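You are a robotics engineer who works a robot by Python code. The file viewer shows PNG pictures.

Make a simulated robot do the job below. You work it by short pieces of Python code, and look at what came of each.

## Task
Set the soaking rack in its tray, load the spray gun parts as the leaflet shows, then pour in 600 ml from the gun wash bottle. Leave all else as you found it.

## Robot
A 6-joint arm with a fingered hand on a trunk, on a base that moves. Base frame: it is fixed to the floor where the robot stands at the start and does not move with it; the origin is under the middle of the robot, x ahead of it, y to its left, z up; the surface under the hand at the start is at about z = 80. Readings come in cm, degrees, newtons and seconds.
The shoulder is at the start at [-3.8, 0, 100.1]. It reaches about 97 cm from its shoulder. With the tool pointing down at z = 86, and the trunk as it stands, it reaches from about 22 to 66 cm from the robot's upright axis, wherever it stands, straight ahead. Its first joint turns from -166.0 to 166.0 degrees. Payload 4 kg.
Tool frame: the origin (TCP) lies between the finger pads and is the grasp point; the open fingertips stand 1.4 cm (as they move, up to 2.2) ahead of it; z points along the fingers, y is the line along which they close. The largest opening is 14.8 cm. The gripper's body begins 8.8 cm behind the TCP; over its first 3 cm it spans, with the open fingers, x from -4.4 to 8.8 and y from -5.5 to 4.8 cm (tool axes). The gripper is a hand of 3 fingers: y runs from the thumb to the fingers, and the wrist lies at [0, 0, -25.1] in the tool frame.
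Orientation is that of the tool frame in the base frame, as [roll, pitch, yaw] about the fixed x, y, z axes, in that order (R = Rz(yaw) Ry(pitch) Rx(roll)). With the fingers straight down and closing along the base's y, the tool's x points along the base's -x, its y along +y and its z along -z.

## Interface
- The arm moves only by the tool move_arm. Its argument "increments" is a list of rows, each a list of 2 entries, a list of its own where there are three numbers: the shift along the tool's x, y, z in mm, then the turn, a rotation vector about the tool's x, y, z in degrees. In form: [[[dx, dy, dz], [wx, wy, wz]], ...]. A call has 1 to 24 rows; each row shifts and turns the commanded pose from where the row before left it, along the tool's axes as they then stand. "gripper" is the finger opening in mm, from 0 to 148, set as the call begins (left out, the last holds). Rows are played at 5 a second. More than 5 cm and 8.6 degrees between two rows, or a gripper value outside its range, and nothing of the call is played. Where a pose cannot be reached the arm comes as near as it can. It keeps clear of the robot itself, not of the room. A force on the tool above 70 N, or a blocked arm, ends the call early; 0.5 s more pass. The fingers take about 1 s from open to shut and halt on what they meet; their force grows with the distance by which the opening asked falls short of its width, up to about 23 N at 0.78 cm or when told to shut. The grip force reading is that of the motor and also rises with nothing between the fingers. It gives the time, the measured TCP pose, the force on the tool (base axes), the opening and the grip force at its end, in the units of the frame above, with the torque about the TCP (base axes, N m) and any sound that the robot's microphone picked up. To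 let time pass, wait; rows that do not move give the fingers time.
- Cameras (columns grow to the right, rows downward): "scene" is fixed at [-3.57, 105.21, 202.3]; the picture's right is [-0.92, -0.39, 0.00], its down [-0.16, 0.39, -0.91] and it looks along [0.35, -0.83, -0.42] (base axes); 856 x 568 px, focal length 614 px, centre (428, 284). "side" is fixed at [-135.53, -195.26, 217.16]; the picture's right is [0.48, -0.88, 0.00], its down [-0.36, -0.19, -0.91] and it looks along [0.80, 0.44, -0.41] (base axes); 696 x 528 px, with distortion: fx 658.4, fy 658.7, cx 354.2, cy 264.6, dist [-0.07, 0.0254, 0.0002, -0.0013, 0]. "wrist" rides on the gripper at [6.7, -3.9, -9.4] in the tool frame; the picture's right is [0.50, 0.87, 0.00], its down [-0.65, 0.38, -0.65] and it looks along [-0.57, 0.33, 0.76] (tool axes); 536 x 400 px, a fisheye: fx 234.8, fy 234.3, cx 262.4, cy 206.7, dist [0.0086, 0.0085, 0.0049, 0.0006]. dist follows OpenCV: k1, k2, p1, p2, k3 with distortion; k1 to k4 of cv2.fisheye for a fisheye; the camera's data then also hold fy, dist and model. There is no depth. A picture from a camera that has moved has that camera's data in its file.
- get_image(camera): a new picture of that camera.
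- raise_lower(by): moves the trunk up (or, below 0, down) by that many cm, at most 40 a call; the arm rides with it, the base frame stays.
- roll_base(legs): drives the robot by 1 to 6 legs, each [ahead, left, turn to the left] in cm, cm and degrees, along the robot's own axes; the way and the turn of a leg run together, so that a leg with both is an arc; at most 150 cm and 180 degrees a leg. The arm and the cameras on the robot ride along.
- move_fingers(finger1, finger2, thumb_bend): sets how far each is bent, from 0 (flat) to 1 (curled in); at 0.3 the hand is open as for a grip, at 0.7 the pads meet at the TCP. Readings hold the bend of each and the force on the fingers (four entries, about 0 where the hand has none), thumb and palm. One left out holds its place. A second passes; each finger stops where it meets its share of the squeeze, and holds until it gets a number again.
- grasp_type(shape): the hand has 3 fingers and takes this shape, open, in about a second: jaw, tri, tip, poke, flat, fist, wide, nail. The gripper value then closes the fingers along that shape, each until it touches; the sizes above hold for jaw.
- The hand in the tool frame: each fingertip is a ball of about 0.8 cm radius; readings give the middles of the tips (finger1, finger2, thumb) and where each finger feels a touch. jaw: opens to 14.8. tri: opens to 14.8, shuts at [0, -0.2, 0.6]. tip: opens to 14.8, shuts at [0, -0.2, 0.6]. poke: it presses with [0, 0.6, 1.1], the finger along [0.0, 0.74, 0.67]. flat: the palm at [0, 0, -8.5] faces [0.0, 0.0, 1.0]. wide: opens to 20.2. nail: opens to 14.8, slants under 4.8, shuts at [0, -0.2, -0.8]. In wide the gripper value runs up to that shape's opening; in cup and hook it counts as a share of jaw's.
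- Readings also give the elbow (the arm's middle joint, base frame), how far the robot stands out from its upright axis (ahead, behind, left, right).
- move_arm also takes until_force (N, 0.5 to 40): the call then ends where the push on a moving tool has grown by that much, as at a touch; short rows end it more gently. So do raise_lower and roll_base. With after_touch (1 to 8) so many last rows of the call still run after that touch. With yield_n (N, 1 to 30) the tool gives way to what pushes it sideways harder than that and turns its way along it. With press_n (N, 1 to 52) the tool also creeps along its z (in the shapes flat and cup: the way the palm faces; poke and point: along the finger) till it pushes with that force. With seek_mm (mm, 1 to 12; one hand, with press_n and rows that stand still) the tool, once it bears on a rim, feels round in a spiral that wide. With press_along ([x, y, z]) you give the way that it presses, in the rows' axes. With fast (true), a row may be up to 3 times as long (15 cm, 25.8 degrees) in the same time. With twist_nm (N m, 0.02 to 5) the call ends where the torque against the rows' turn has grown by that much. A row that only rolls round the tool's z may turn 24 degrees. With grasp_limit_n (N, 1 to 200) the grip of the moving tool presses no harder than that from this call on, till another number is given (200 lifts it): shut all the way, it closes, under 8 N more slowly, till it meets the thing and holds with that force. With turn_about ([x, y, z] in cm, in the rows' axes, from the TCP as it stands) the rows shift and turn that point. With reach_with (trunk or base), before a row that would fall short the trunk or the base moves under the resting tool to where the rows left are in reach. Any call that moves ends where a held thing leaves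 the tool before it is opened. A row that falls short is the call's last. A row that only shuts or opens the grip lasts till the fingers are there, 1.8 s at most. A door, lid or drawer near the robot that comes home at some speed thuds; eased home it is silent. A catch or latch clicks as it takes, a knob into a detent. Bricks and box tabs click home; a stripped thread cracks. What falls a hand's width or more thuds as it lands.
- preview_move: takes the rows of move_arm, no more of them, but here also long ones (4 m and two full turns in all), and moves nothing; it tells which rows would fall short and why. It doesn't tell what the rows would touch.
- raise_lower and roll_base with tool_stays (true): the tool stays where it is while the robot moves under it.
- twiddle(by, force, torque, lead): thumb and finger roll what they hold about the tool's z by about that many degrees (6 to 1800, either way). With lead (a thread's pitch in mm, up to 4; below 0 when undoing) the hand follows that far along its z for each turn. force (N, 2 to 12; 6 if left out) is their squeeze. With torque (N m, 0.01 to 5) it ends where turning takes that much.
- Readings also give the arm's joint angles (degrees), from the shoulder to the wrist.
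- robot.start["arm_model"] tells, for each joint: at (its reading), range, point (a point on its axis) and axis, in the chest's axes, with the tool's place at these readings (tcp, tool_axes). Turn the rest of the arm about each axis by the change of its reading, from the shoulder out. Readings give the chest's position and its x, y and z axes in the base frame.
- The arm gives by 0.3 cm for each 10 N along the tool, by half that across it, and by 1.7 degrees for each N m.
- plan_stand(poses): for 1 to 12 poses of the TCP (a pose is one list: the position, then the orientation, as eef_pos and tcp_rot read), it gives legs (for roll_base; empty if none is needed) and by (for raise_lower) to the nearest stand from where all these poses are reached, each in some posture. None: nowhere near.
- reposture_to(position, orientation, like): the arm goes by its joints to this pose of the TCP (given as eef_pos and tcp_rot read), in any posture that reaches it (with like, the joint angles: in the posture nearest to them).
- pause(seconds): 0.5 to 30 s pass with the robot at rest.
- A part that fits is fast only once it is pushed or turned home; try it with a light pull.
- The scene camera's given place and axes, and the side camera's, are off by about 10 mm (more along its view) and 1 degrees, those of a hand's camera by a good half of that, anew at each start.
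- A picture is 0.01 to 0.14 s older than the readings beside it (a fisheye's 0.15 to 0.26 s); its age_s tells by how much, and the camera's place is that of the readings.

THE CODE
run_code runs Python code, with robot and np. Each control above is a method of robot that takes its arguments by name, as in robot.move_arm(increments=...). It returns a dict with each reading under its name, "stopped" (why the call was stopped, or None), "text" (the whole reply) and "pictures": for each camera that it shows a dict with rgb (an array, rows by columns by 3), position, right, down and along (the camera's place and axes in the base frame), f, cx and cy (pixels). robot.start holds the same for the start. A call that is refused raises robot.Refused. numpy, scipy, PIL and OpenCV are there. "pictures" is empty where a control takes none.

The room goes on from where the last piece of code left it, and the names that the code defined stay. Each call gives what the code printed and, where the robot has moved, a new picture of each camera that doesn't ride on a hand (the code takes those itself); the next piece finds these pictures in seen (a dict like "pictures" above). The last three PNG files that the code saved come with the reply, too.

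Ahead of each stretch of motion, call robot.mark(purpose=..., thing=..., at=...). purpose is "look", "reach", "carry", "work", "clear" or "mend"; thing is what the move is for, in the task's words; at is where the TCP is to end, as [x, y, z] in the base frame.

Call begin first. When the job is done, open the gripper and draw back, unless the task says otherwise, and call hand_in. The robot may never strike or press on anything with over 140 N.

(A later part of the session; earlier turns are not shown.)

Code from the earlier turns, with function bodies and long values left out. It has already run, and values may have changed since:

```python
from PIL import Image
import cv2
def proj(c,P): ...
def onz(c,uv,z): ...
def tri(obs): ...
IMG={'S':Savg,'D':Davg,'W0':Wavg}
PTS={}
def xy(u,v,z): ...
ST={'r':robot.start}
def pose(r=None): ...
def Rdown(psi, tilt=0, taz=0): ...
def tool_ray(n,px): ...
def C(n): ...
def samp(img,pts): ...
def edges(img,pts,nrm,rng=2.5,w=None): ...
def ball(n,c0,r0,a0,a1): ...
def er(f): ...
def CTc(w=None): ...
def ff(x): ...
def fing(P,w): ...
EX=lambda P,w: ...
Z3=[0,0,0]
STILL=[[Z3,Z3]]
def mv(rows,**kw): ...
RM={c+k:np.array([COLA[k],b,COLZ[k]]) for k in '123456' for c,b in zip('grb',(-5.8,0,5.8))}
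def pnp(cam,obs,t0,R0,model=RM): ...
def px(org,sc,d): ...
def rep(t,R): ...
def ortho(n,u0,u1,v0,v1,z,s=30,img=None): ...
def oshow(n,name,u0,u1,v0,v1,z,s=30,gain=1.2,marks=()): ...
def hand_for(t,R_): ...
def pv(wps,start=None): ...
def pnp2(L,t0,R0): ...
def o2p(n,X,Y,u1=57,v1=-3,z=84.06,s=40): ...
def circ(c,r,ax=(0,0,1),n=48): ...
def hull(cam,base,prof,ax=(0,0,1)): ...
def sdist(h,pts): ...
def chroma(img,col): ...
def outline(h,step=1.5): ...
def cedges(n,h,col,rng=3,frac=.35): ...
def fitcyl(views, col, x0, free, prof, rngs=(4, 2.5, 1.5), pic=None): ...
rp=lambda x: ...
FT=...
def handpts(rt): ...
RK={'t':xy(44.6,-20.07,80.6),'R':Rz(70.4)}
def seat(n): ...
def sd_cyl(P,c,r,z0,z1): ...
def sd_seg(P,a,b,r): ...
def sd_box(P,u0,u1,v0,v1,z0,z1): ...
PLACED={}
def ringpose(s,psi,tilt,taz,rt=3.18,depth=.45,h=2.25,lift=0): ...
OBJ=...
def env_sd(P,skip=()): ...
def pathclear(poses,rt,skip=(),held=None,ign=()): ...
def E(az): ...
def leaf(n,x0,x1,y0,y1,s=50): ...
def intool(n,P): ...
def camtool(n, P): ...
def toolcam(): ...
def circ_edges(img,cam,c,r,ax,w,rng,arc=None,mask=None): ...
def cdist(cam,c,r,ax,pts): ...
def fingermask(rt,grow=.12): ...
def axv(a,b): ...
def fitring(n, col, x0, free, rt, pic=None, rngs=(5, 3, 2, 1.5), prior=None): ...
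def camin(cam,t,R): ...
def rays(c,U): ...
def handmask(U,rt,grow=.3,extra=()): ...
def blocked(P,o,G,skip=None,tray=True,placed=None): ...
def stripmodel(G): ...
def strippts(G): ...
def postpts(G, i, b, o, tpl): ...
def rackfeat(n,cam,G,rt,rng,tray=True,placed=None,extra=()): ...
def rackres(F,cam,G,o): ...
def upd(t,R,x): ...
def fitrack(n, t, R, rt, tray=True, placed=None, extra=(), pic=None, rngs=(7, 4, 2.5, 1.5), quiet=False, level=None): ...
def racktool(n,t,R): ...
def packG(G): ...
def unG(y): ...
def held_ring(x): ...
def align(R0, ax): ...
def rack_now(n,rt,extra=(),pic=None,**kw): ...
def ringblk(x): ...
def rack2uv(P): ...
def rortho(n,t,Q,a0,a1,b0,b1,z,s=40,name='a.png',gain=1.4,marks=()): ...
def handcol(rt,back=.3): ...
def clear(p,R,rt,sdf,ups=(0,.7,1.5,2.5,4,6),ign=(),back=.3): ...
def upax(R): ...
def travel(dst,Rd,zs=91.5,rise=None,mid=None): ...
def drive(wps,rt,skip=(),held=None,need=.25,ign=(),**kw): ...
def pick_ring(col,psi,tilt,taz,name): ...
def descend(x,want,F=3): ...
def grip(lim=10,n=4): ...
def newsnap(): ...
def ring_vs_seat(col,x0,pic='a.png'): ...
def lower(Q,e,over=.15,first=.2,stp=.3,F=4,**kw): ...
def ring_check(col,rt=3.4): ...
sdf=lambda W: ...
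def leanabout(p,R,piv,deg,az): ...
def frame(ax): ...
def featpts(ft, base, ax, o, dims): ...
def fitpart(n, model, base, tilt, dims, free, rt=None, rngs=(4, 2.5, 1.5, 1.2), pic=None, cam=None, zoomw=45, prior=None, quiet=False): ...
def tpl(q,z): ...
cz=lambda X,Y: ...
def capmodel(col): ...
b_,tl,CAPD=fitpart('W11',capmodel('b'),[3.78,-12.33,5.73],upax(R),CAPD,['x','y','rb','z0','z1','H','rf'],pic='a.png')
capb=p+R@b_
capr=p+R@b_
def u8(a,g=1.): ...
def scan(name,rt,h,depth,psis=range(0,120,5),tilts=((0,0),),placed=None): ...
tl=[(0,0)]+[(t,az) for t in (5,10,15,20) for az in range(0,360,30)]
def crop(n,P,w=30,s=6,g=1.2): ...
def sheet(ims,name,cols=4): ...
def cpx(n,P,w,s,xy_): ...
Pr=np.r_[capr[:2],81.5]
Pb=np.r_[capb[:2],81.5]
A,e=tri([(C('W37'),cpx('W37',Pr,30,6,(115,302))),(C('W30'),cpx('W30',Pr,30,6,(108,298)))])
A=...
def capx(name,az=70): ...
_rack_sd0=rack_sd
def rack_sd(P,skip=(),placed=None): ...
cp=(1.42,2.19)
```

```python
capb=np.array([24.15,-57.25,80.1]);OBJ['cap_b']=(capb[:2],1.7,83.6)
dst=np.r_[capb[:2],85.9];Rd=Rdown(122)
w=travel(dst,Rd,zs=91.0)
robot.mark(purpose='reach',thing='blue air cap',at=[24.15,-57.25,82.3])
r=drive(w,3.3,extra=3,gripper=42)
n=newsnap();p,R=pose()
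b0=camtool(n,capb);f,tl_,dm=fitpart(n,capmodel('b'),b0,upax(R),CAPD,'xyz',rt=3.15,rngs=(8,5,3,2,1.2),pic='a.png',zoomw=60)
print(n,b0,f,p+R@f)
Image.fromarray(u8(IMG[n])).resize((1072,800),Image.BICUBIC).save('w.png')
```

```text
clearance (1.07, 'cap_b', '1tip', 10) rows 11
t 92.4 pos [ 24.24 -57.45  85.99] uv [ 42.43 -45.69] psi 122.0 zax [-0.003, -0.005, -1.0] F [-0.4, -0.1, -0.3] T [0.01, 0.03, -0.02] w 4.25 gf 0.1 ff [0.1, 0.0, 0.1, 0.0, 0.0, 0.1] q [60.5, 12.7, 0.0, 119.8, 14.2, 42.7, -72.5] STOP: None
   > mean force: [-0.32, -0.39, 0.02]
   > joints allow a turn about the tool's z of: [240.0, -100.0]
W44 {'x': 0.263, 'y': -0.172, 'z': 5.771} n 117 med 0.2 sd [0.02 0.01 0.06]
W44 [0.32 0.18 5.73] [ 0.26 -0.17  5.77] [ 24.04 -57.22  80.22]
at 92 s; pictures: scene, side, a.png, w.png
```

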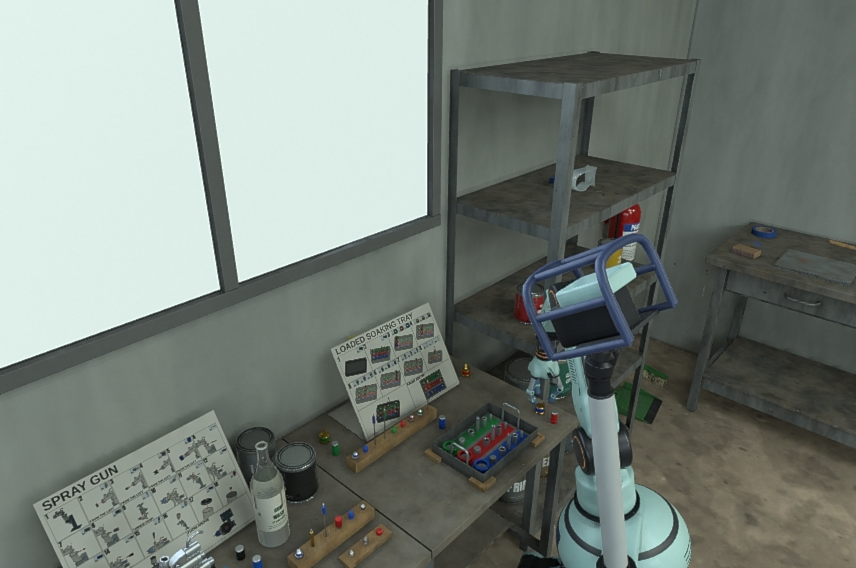

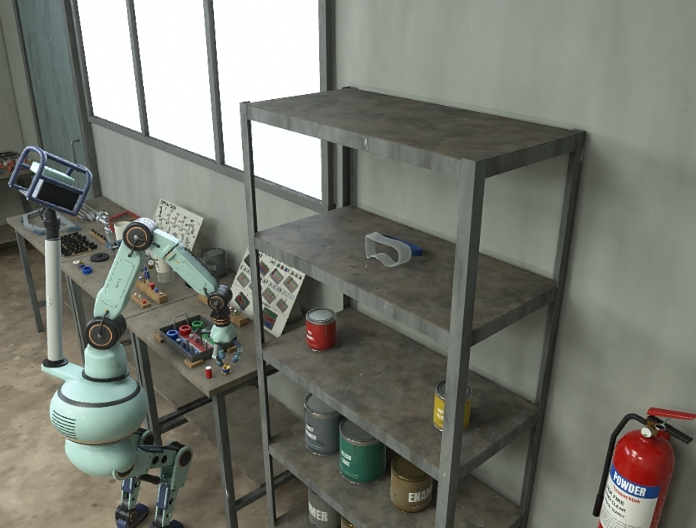

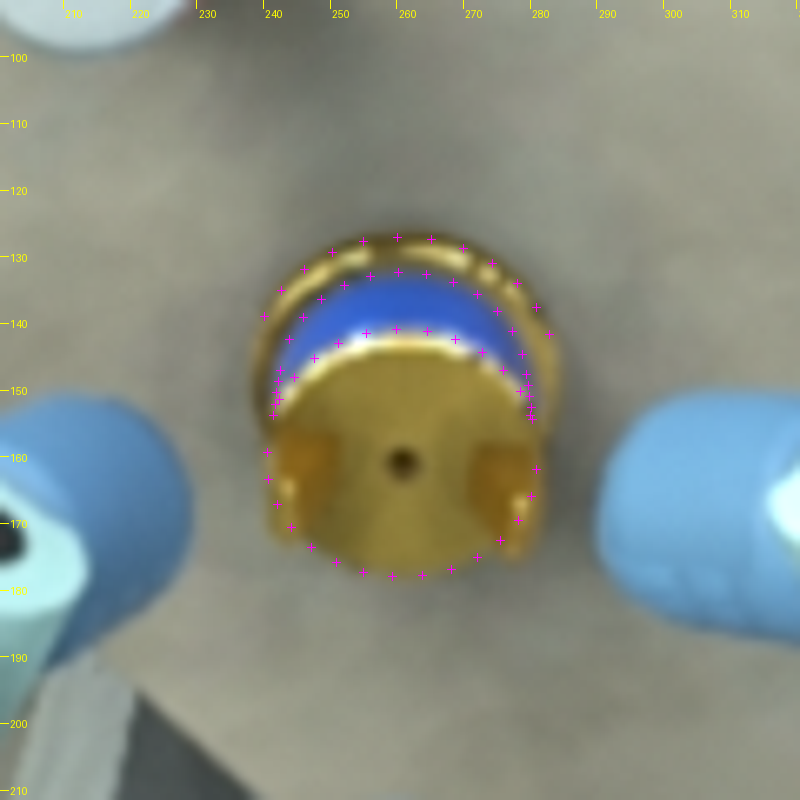

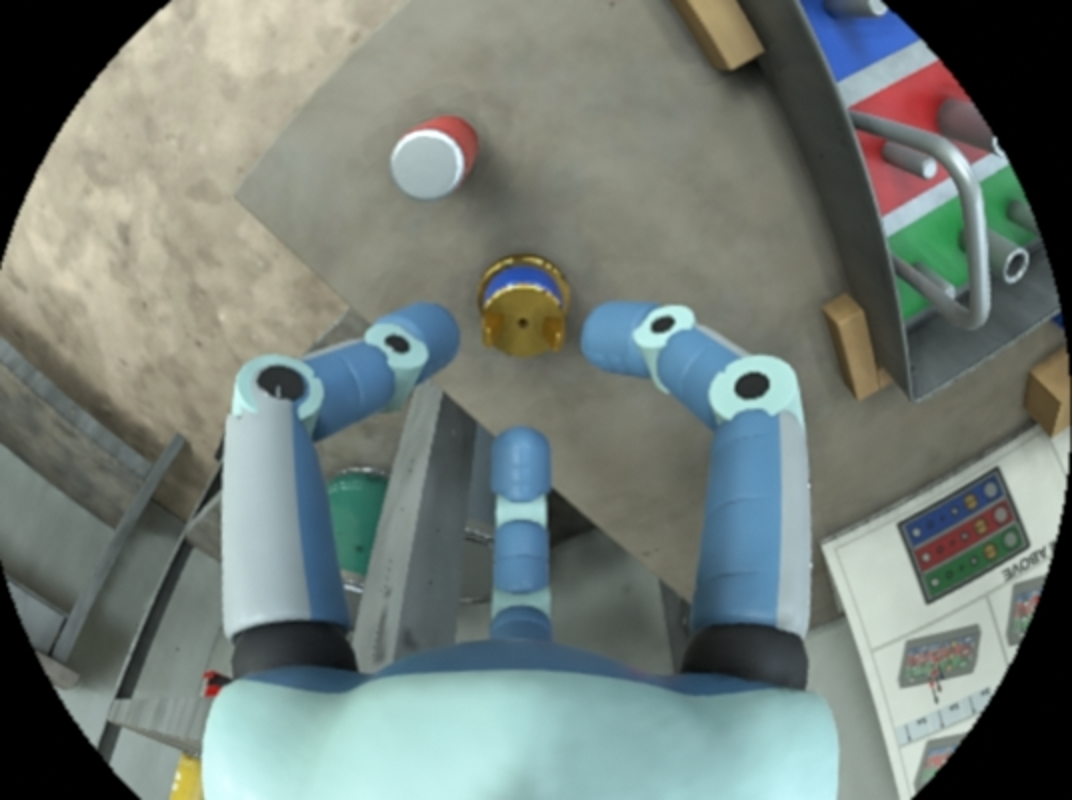

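```python
r=descend(f,np.array([0,0,2.13]))
r=grip(10)
n=newsnap();p,R=pose()
f,tl_,dm=fitpart(n,capmodel('b'),np.array([0,0,2.15]),upax(R),CAPD,'xyzab',rt=2.2,rngs=(5,3,2,1.2),pic='a.png',zoomw=60)
print(upax(R),p+R@f,r['text'])
```

```text
t 94.3 pos [ 23.99 -57.2   82.38] uv [ 42.11 -45.55] psi 122.0 zax [-0.003, -0.005, -1.0] F [-0.5, 0.0, 0.3] T [0.02, -0.01, 0.02] w 4.25 gf 0.0 ff [0.1, 0.1, 0.0, 0.1, 0.0, 0.0] q [59.6, 16.3, 0.0, 121.9, 15.8, 37.0, -73.9] STOP: None
   > joints allow a turn about the tool's z of: [240.0, -100.0]
t 96.3 pos [ 23.99 -57.2   82.36] uv [ 42.11 -45.55] psi 122.0 zax [-0.003, -0.005, -1.0] F [-0.9, -0.2, -0.1] T [0.02, -0.03, -0.01] w 2.57 gf 7.6 ff [6.0, 6.0, 0.0, 0.0, 6.1, 0.0] q [59.6, 16.3, 0.0, 122.0, 15.9, 36.9, -73.9] STOP: None
   > mean force: [0.04, 0.01, -0.07]
   > touch: [[1.35, 0.8, 0.46], [-1.35, 0.68, 0.51], [0.1, -1.4, 0.67]]
   > joints allow a turn about the tool's z of: [240.0, -100.0]
[[1.73, 1.11, 0.39], [-1.8, 1.02, 0.53], [0.0, -1.91, 0.62]]
W45 {'x': 0.169, 'y': -0.044, 'z': 1.892, 'a': -0.006, 'b': -0.812} n 52 med 0.09 sd [0.04 0.03 0.08 0.69 0.87]
[-0.3 -0.2] [ 23.93 -57.04  80.47] clock: 96.3
eef_pos: [23.99, -57.2, 82.36]
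tcp_rot: [-179.8, 0.3, 92.0]
force: [-0.9, -0.2, -0.1]
mean force: [0.04, 0.01, -0.07]
ft_torque: [0.02, -0.03, -0.01]
width: 2.57
grip_force: 7.6
shape: jaw
bend: [0.63, 0.63, 0.64]
finger forces: [6.0, 6.0, 0.0, 0.0, 6.1, 0.0]
fingertips: [[1.73, 1.11, 0.39], [-1.8, 1.02, 0.53], [0.0, -1.91, 0.62]]
touch: [[1.35, 0.8, 0.46], [-1.35, 0.68, 0.51], [0.1, -1.4, 0.67]]
joint angles: [59.6, 16.3, 0.0, 122.0, 15.9, 36.9, -73.9]
elbow: [15.67, -34.73, 132.59]
joints allow a turn about the tool's z of: [240.0, -100.0]
trunk travel left (down, up): [-15.0, 16.7]
robot x, y, heading: [5.91, -22.47, 0.1]
stands out: [26.0, 31.6, 35.9, 40.4]
chest position: [-1.02, -22.53, 100.74]
chest axes: [[0.9806, -0.0001, -0.1961], [0.0001, 1.0, 0.0], [0.1961, 0.0, 0.9806]]
at 96 s; pictures: scene, side, a.png
```

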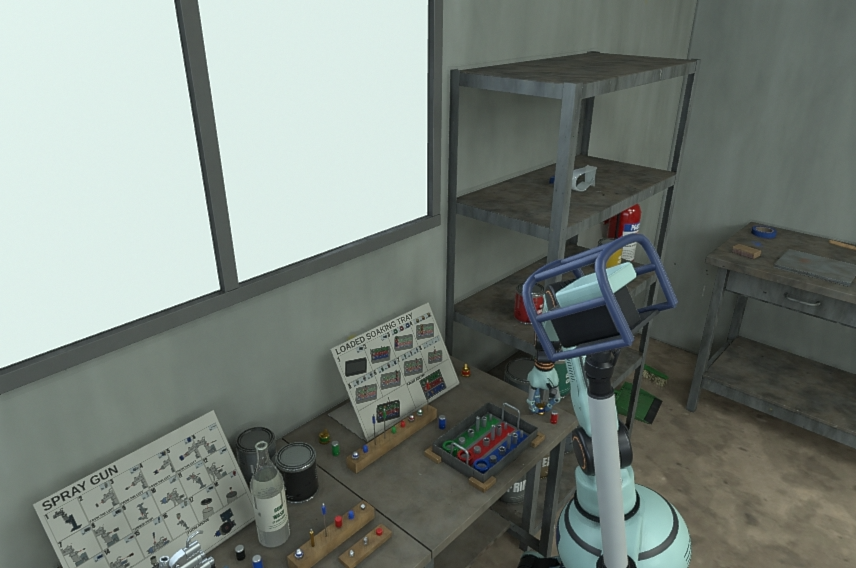

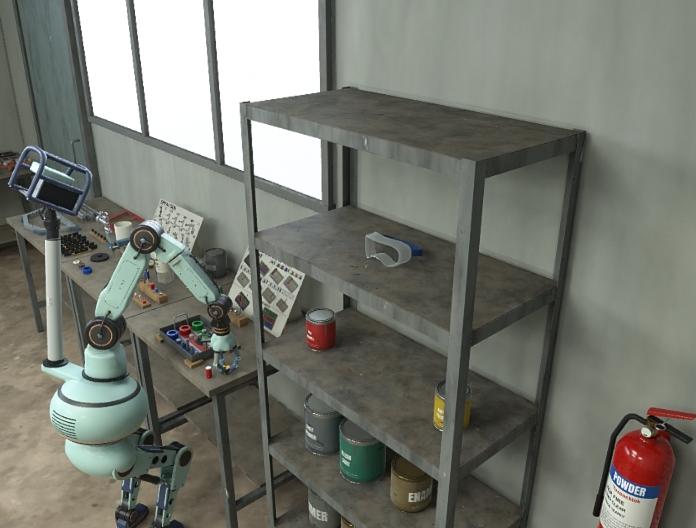

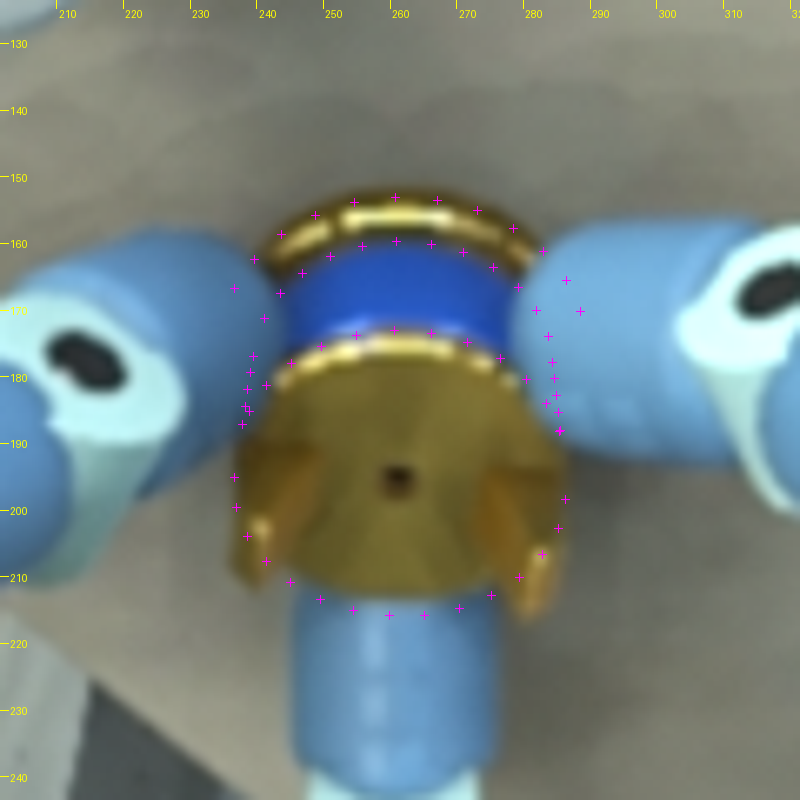

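```python
def darkspot(n,q,w=5):
    g=IMG[n].mean(2);q=np.round(q).astype(int);a=g[q[1]-w:q[1]+w+1,q[0]-w:q[0]+w+1];k=np.unravel_index(cv2.GaussianBlur(a,(0,0),1.).argmin(),a.shape);q=q+[k[1]-w,k[0]-w];w=4
    a=g[q[1]-w:q[1]+w+1,q[0]-w:q[0]+w+1];bg=np.median(np.r_[a[0],a[-1],a[:,0],a[:,-1]]);d=np.clip(bg*.9-a,0,None);Y,X=np.mgrid[-w:w+1,-w:w+1]
    return q+np.array([(d*X).sum(),(d*Y).sum()])/d.sum()
k=CTc()
q=darkspot('W44',[261,161]);print(q,onz(k,q,5.77-2.19))
q=darkspot('W45',[261,195]);print(q,onz(k,q,2.15-2.19))
f,tl_,dm=fitpart('W45',capmodel('b'),np.array([0,0,2.15]),upax(R),CAPD,'xy',rt=2.2,rngs=(5,3,2,1.2))
f,tl_,dm=fitpart('W45',capmodel('b'),np.array([0,0,2.15]),upax(R),CAPD,'xyab',rt=2.2,rngs=(5,3,2,1.2))
```

```text
[260.93 160.99] [ 0.28 -0.19  3.58]
[261.18 195.59] [ 0.11 -0.06 -0.04]
W45 {'x': 0.05, 'y': 0.013} n 48 med 0.09 sd [0.01 0.01]
W45 {'x': 0.063, 'y': 0.017, 'a': -0.723, 'b': -0.331} n 50 med 0.1 sd [0.02 0.02 0.68 0.86]
at 96 s; pictures: none, as the robot has not moved
```

```python
def over(name,f,psi,gap=.6,ax=None,R=None,hpost=None):
    R=Rdown(psi) if R is None else R
    if ax is not None: R=align(R,ax)
    return seat(name)+[0,0,(RM[name][2] if hpost is None else hpost)+gap]-R@f,R
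def offs(name,f,t,Q): return Q.T@(f-t)-RM[name]*[1,1,0]
fh=np.array([.07,0,2.15]);del OBJ['cap_b']
dst,Rd=over('b2',fh,164.5)
w=travel(dst,Rd,zs=91.3,rise=2.0)
robot.mark(purpose='carry',thing='blue air cap',at=(dst-[0,0,1.93]).round(1).tolist())
r=drive(w,2.2,skip=('b2',),held=[([0,0,1.9],.3),([1.5,0,1.9],.3),([-1.5,0,1.9],.3),([0,1.5,1.9],.3),([0,-1.5,1.9],.3)],extra=3,blend=2.5)
n=newsnap();p,R=pose()
f,tl_,dm=fitpart(n,capmodel('b'),fh,upax(R),CAPD,'xy',rt=2.2,rngs=(4,3,2,1.2),pic='a.png',zoomw=60)
t,Q=rack_now(n,2.2,extra=[(f-[0,0,1.2],2.2)],pic='b.png')
print(offs('b2',f,t,Q),onz(CTc(),darkspot(n,[261,195]),-.04))
```

```text
clearance (0.83, 'b1', '1back', 11) rows 12
t 99.5 pos [ 31.18 -28.22  84.9 ] uv [ 38.95 -15.85] psi 164.3 zax [-0.001, -0.004, -1.0] F [-0.6, -0.2, -0.9] T [0.02, 0.02, -0.03] w 2.57 gf 7.0 ff [5.8, 5.8, 0.1, 0.0, 6.5, 0.0] q [11.7, -5.0, 0.0, 141.0, 3.9, 33.0, -59.1] STOP: None
   > mean force: [0.33, -0.24, -0.78]
   > touch: [[1.33, 0.82, 0.46], [-1.28, 0.75, 0.49], [0.16, -1.28, 0.47]]
   > joints allow a turn about the tool's z of: [230.0, -110.0]
W46 {'x': 0.068, 'y': 0.044} n 44 med 0.28 sd [0.01 0.01]
W46 rack fit: n 127 posts 51 med 0.1 sd [0.04 0.01 0.03 0.15 0.23 0.16]
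rack at [ 35.09 -34.24  80.83] [ 44.69 -20.17] yaw 70.12 slope a -0.12 b 0.07
[ 0.29 -0.03  1.92] [ 0.09 -0.02 -0.04]
at 100 s; pictures: scene, side, a.png, b.png
```

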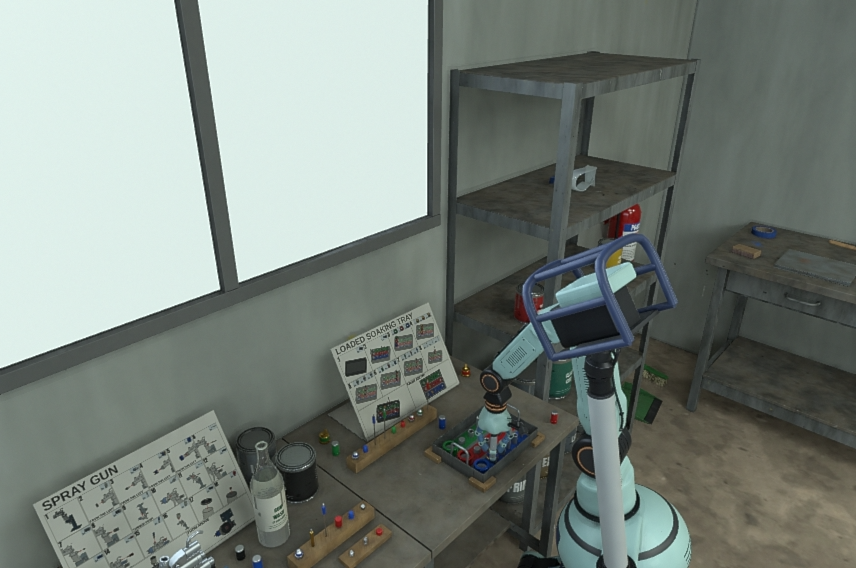

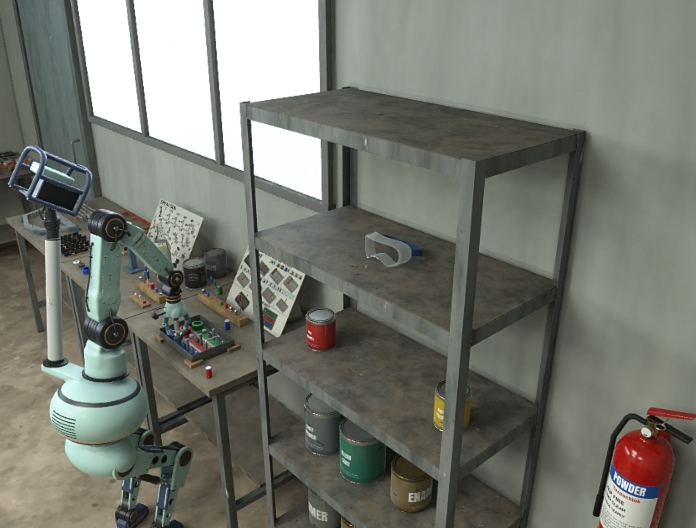

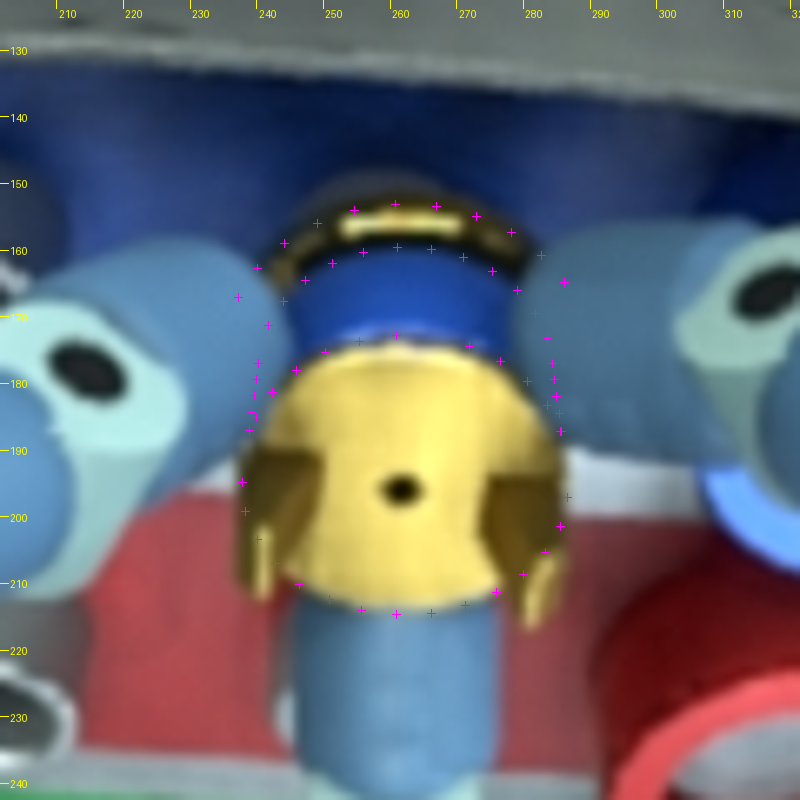

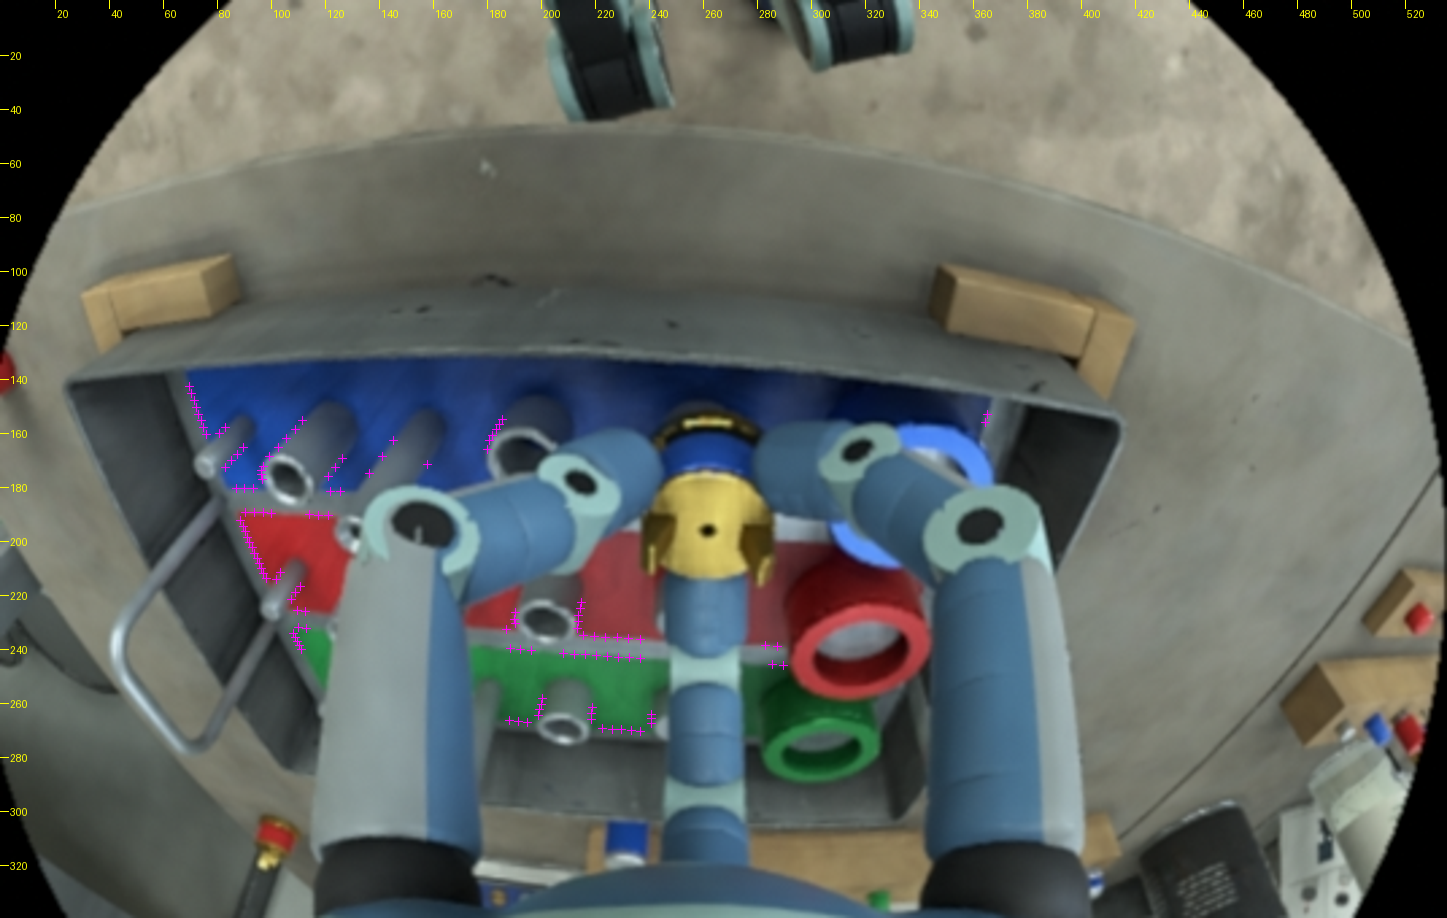

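```python
e=offs('b2',f,t,Q);e[1]+=0.01
r=lower(Q,e,over=.15,first=.2,stp=.35,F=4)
n=newsnap();p,R=pose()
f,tl_,dm=fitpart(n,capmodel('b'),fh,upax(R),CAPD,'xy',rt=2.2,rngs=(4,3,2,1.2),pic='a.png',zoomw=60)
t,Q=rack_now(n,2.2,extra=[(f-[0,0,1.2],2.2)],pic='b.png')
print(offs('b2',f,t,Q),onz(CTc(),darkspot(n,[261,195]),-.04))
```

```text
t 101.8 pos [ 30.9  -28.36  83.13] uv [ 38.74 -16.08] psi 164.3 zax [-0.0, -0.005, -1.0] F [0.8, -0.2, 0.2] T [0.01, 0.0, 0.0] w 2.56 gf 10.5 ff [8.5, 8.8, 0.0, 0.0, 8.7, 0.1] q [12.3, -2.6, 0.0, 142.1, 4.5, 29.5, -60.3] STOP: stopped in row 8: the force on the tool changed by as much as was asked; the commanded pose now lies on the row's line, as far along as the tool got
   > touch: [[1.24, 0.79, 0.35], [-1.3, 0.72, 0.46], [0.07, -1.28, 0.47]]
   > joints allow a turn about the tool's z of: [230.0, -110.0]
   > stopped in row 8: the force on the tool changed by as much as was asked; the commanded pose now lies on the row's line, as far along as the tool got
went down 1.77 of 1.92
W47 {'x': 0.035, 'y': 0.078} n 50 med 0.33 sd [0.01 0.01]
W47 rack fit: n 113 posts 44 med 0.1 sd [0.04 0.02 0.03 0.18 0.21 0.23]
rack at [ 35.03 -34.05  80.72] [ 44.57 -20.01] yaw 70.04 slope a -0.18 b 0.00
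[-0.09  0.02  0.27] [ 0.05  0.02 -0.04]
at 102 s; pictures: scene, side, a.png, b.png
```

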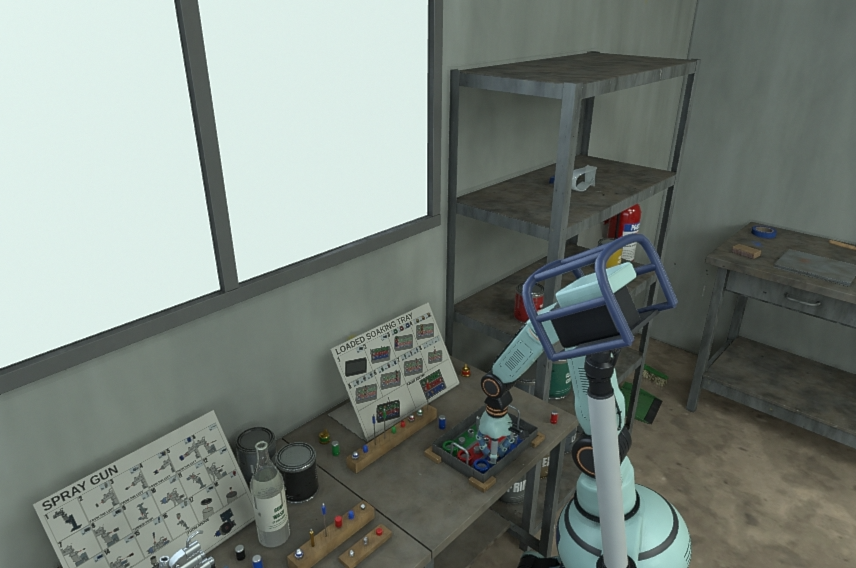

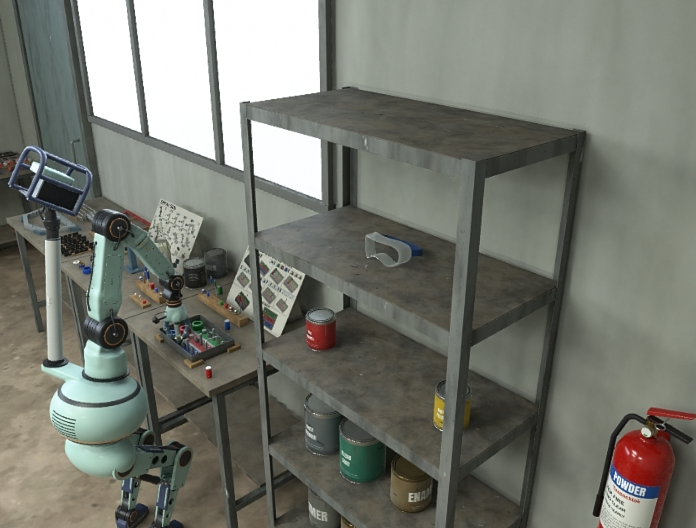

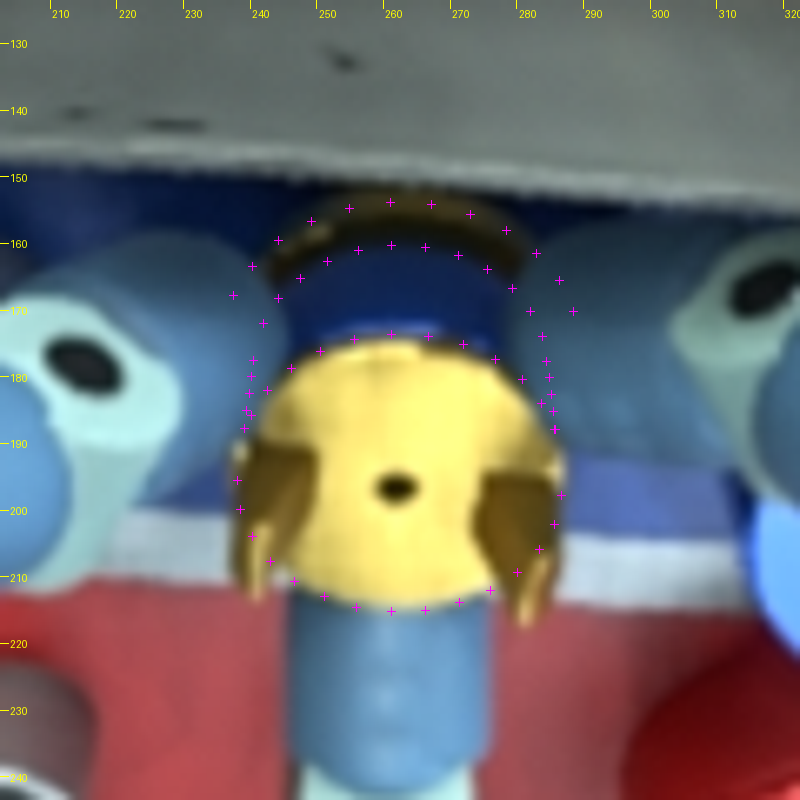

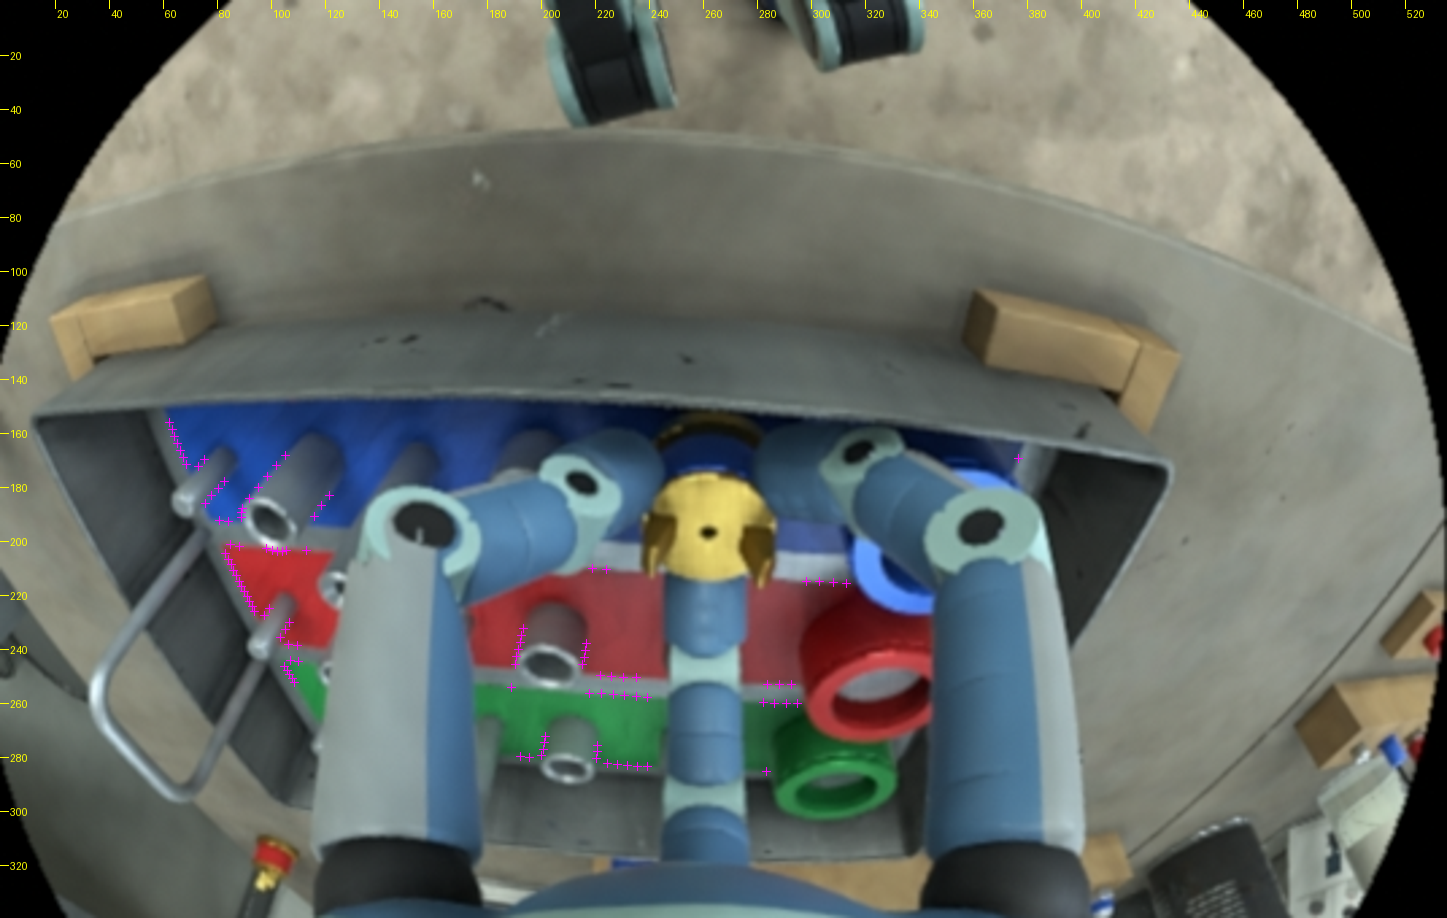

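```python
capr=np.array([52.85,-67.7,80.1]);OBJ['cap_r']=(capr[:2],1.7,83.6)
for psi in (207.5,259,139,147,87,199):
    print(psi,clear(np.r_[capr[:2],82.3],Rdown(psi),3.15,lambda W:env_sd(W,('cap_r',)),ups=(0,1,2,4,6,9),ign=('table',)),pv([(np.r_[capr[:2],91],Rdown(psi)),(np.r_[capr[:2],82.3],Rdown(psi))]))
```

```text
207.5 (0.44, 'leaflet', '22') every row is in reach
259 (0.55, 'leaflet', '2back') would fall short: row 1, 2 (row 1: joint 6 at its end (1 is at the shoulder); short by 4.8 cm and 11.0 degrees; no clear posture reaches the last pose from here; it does with the base 10.0 cm ahead and 0.0 to the left; it does with the tool turned by [-10.0, -11.0, 0.0] degrees about the base axes; with reach_with the robot looks for a place from which the rows are in reach)
139 (0.55, 'leaflet', '1back') every row is in reach
147 (0.98, 'leaflet', '1back') every row is in reach
87 (0.48, 'leaflet', '12') every row is in reach
199 (1.04, 'leaflet', '22') every row is in reach
at 102 s; pictures: scene, side
```

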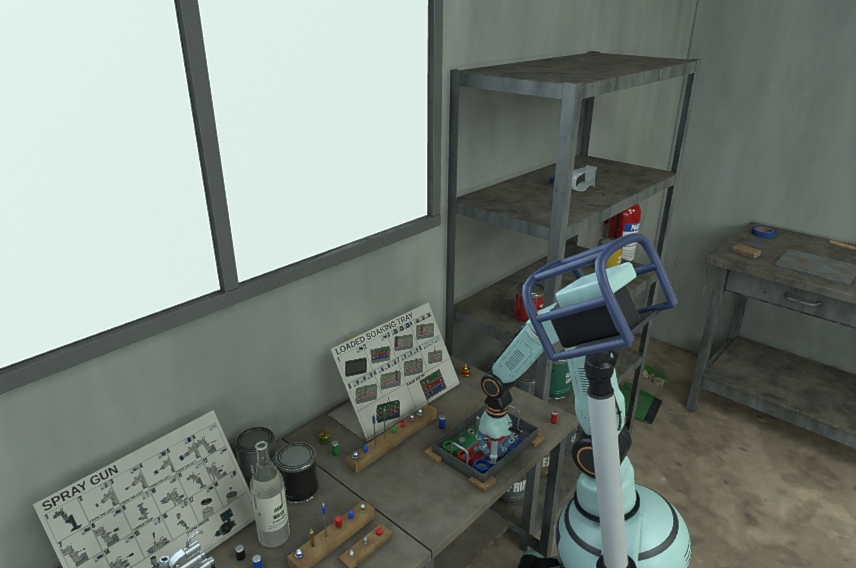

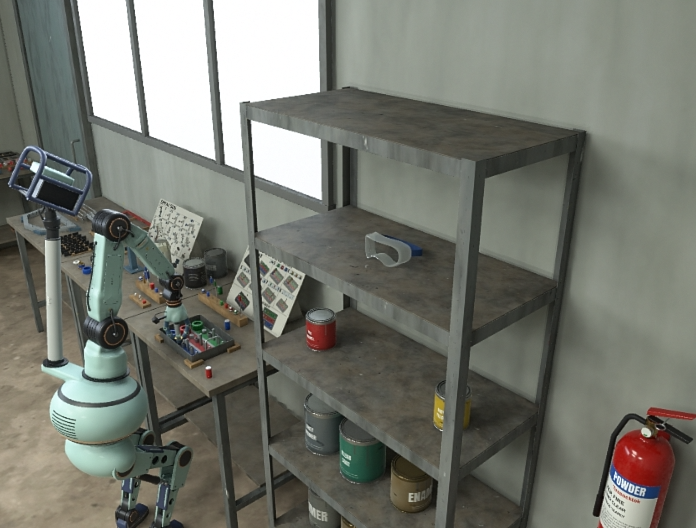

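```python
def release(w,up,thing,n=2):
    p,R=pose();robot.mark(purpose='clear',thing=thing,at=(p+[0,0,up]).round(1).tolist());u=R.T@[0,0,1.]
    fr=np.array([.12,.33,.55]) if up<5 else np.array([.1,.25,.35,.3])
    return mv(STILL*n+[[(10*u*up*k).tolist(),Z3] for k in fr],gripper=w)
r=release(32,3.6,'blue air cap');PLACED['b2']=cp
n=newsnap();print(n)
dst=np.r_[capr[:2],85.9];Rd=Rdown(201)
p,R=pose()
w=[(np.r_[p[:2]+[1.5,-1.5],91.3],Rdown(168)),(xy(58,-42,91.3),Rdown(192)),(xy(70.5,-46,89.0),Rdown(200)),(dst,Rd)]
robot.mark(purpose='reach',thing='red air cap',at=[52.85,-67.7,82.3])
r=drive(w,3.15,extra=3,gripper=42,need=.2)
n2=newsnap();p,R=pose()
b0=camtool(n2,capr);f,tl_,dm=fitpart(n2,capmodel('r'),b0,upax(R),CAPD,'xyz',rt=3.15,rngs=(8,5,3,2,1.2),pic='a.png',zoomw=60)
print(n2,b0,f,p+R@f)
Image.fromarray(u8(IMG[n])).resize((1072,800),Image.BICUBIC).save('b.png')
Image.fromarray(u8(IMG[n2])).resize((1072,800),Image.BICUBIC).save('w.png')
```

```text
t 103.7 pos [ 30.93 -28.52  86.95] uv [ 38.82 -16.22] psi 164.3 zax [0.001, -0.004, -1.0] F [0.0, -1.1, 0.0] T [0.01, -0.01, -0.03] w 3.22 gf 0.0 ff [0.0, 0.1, 0.0, 0.1, 0.0, 0.1] q [12.7, -8.0, 0.0, 139.8, 3.8, 37.2, -59.8] STOP: None
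   > joints allow a turn about the tool's z of: [230.0, -110.0]
W48
clearance (0.89, 'leaflet', '22', 13) rows 14
t 107.1 pos [ 52.81 -67.36  85.56] uv [ 72.66 -45.24] psi 201.2 zax [-0.001, 0.005, -1.0] F [0.3, 0.6, -0.2] T [-0.01, 0.02, 0.01] w 4.28 gf 0.1 ff [0.1, 0.1, 0.0, 0.0, 0.0, 0.0] q [43.3, 49.6, 0.0, 48.3, 8.2, 74.2, -126.1] STOP: None
   > mean force: [0.28, -0.52, -0.25]
   > joints allow a turn about the tool's z of: [290.0, -40.0]
W49 {'x': -0.295, 'y': -0.494, 'z': 5.48} n 103 med 0.12 sd [0.02 0.01 0.05]
W49 [-0.06 -0.35  5.45] [-0.29 -0.49  5.48] [ 53.02 -67.86  80.08]
at 107 s; pictures: scene, side, a.png, b.png, w.png
```

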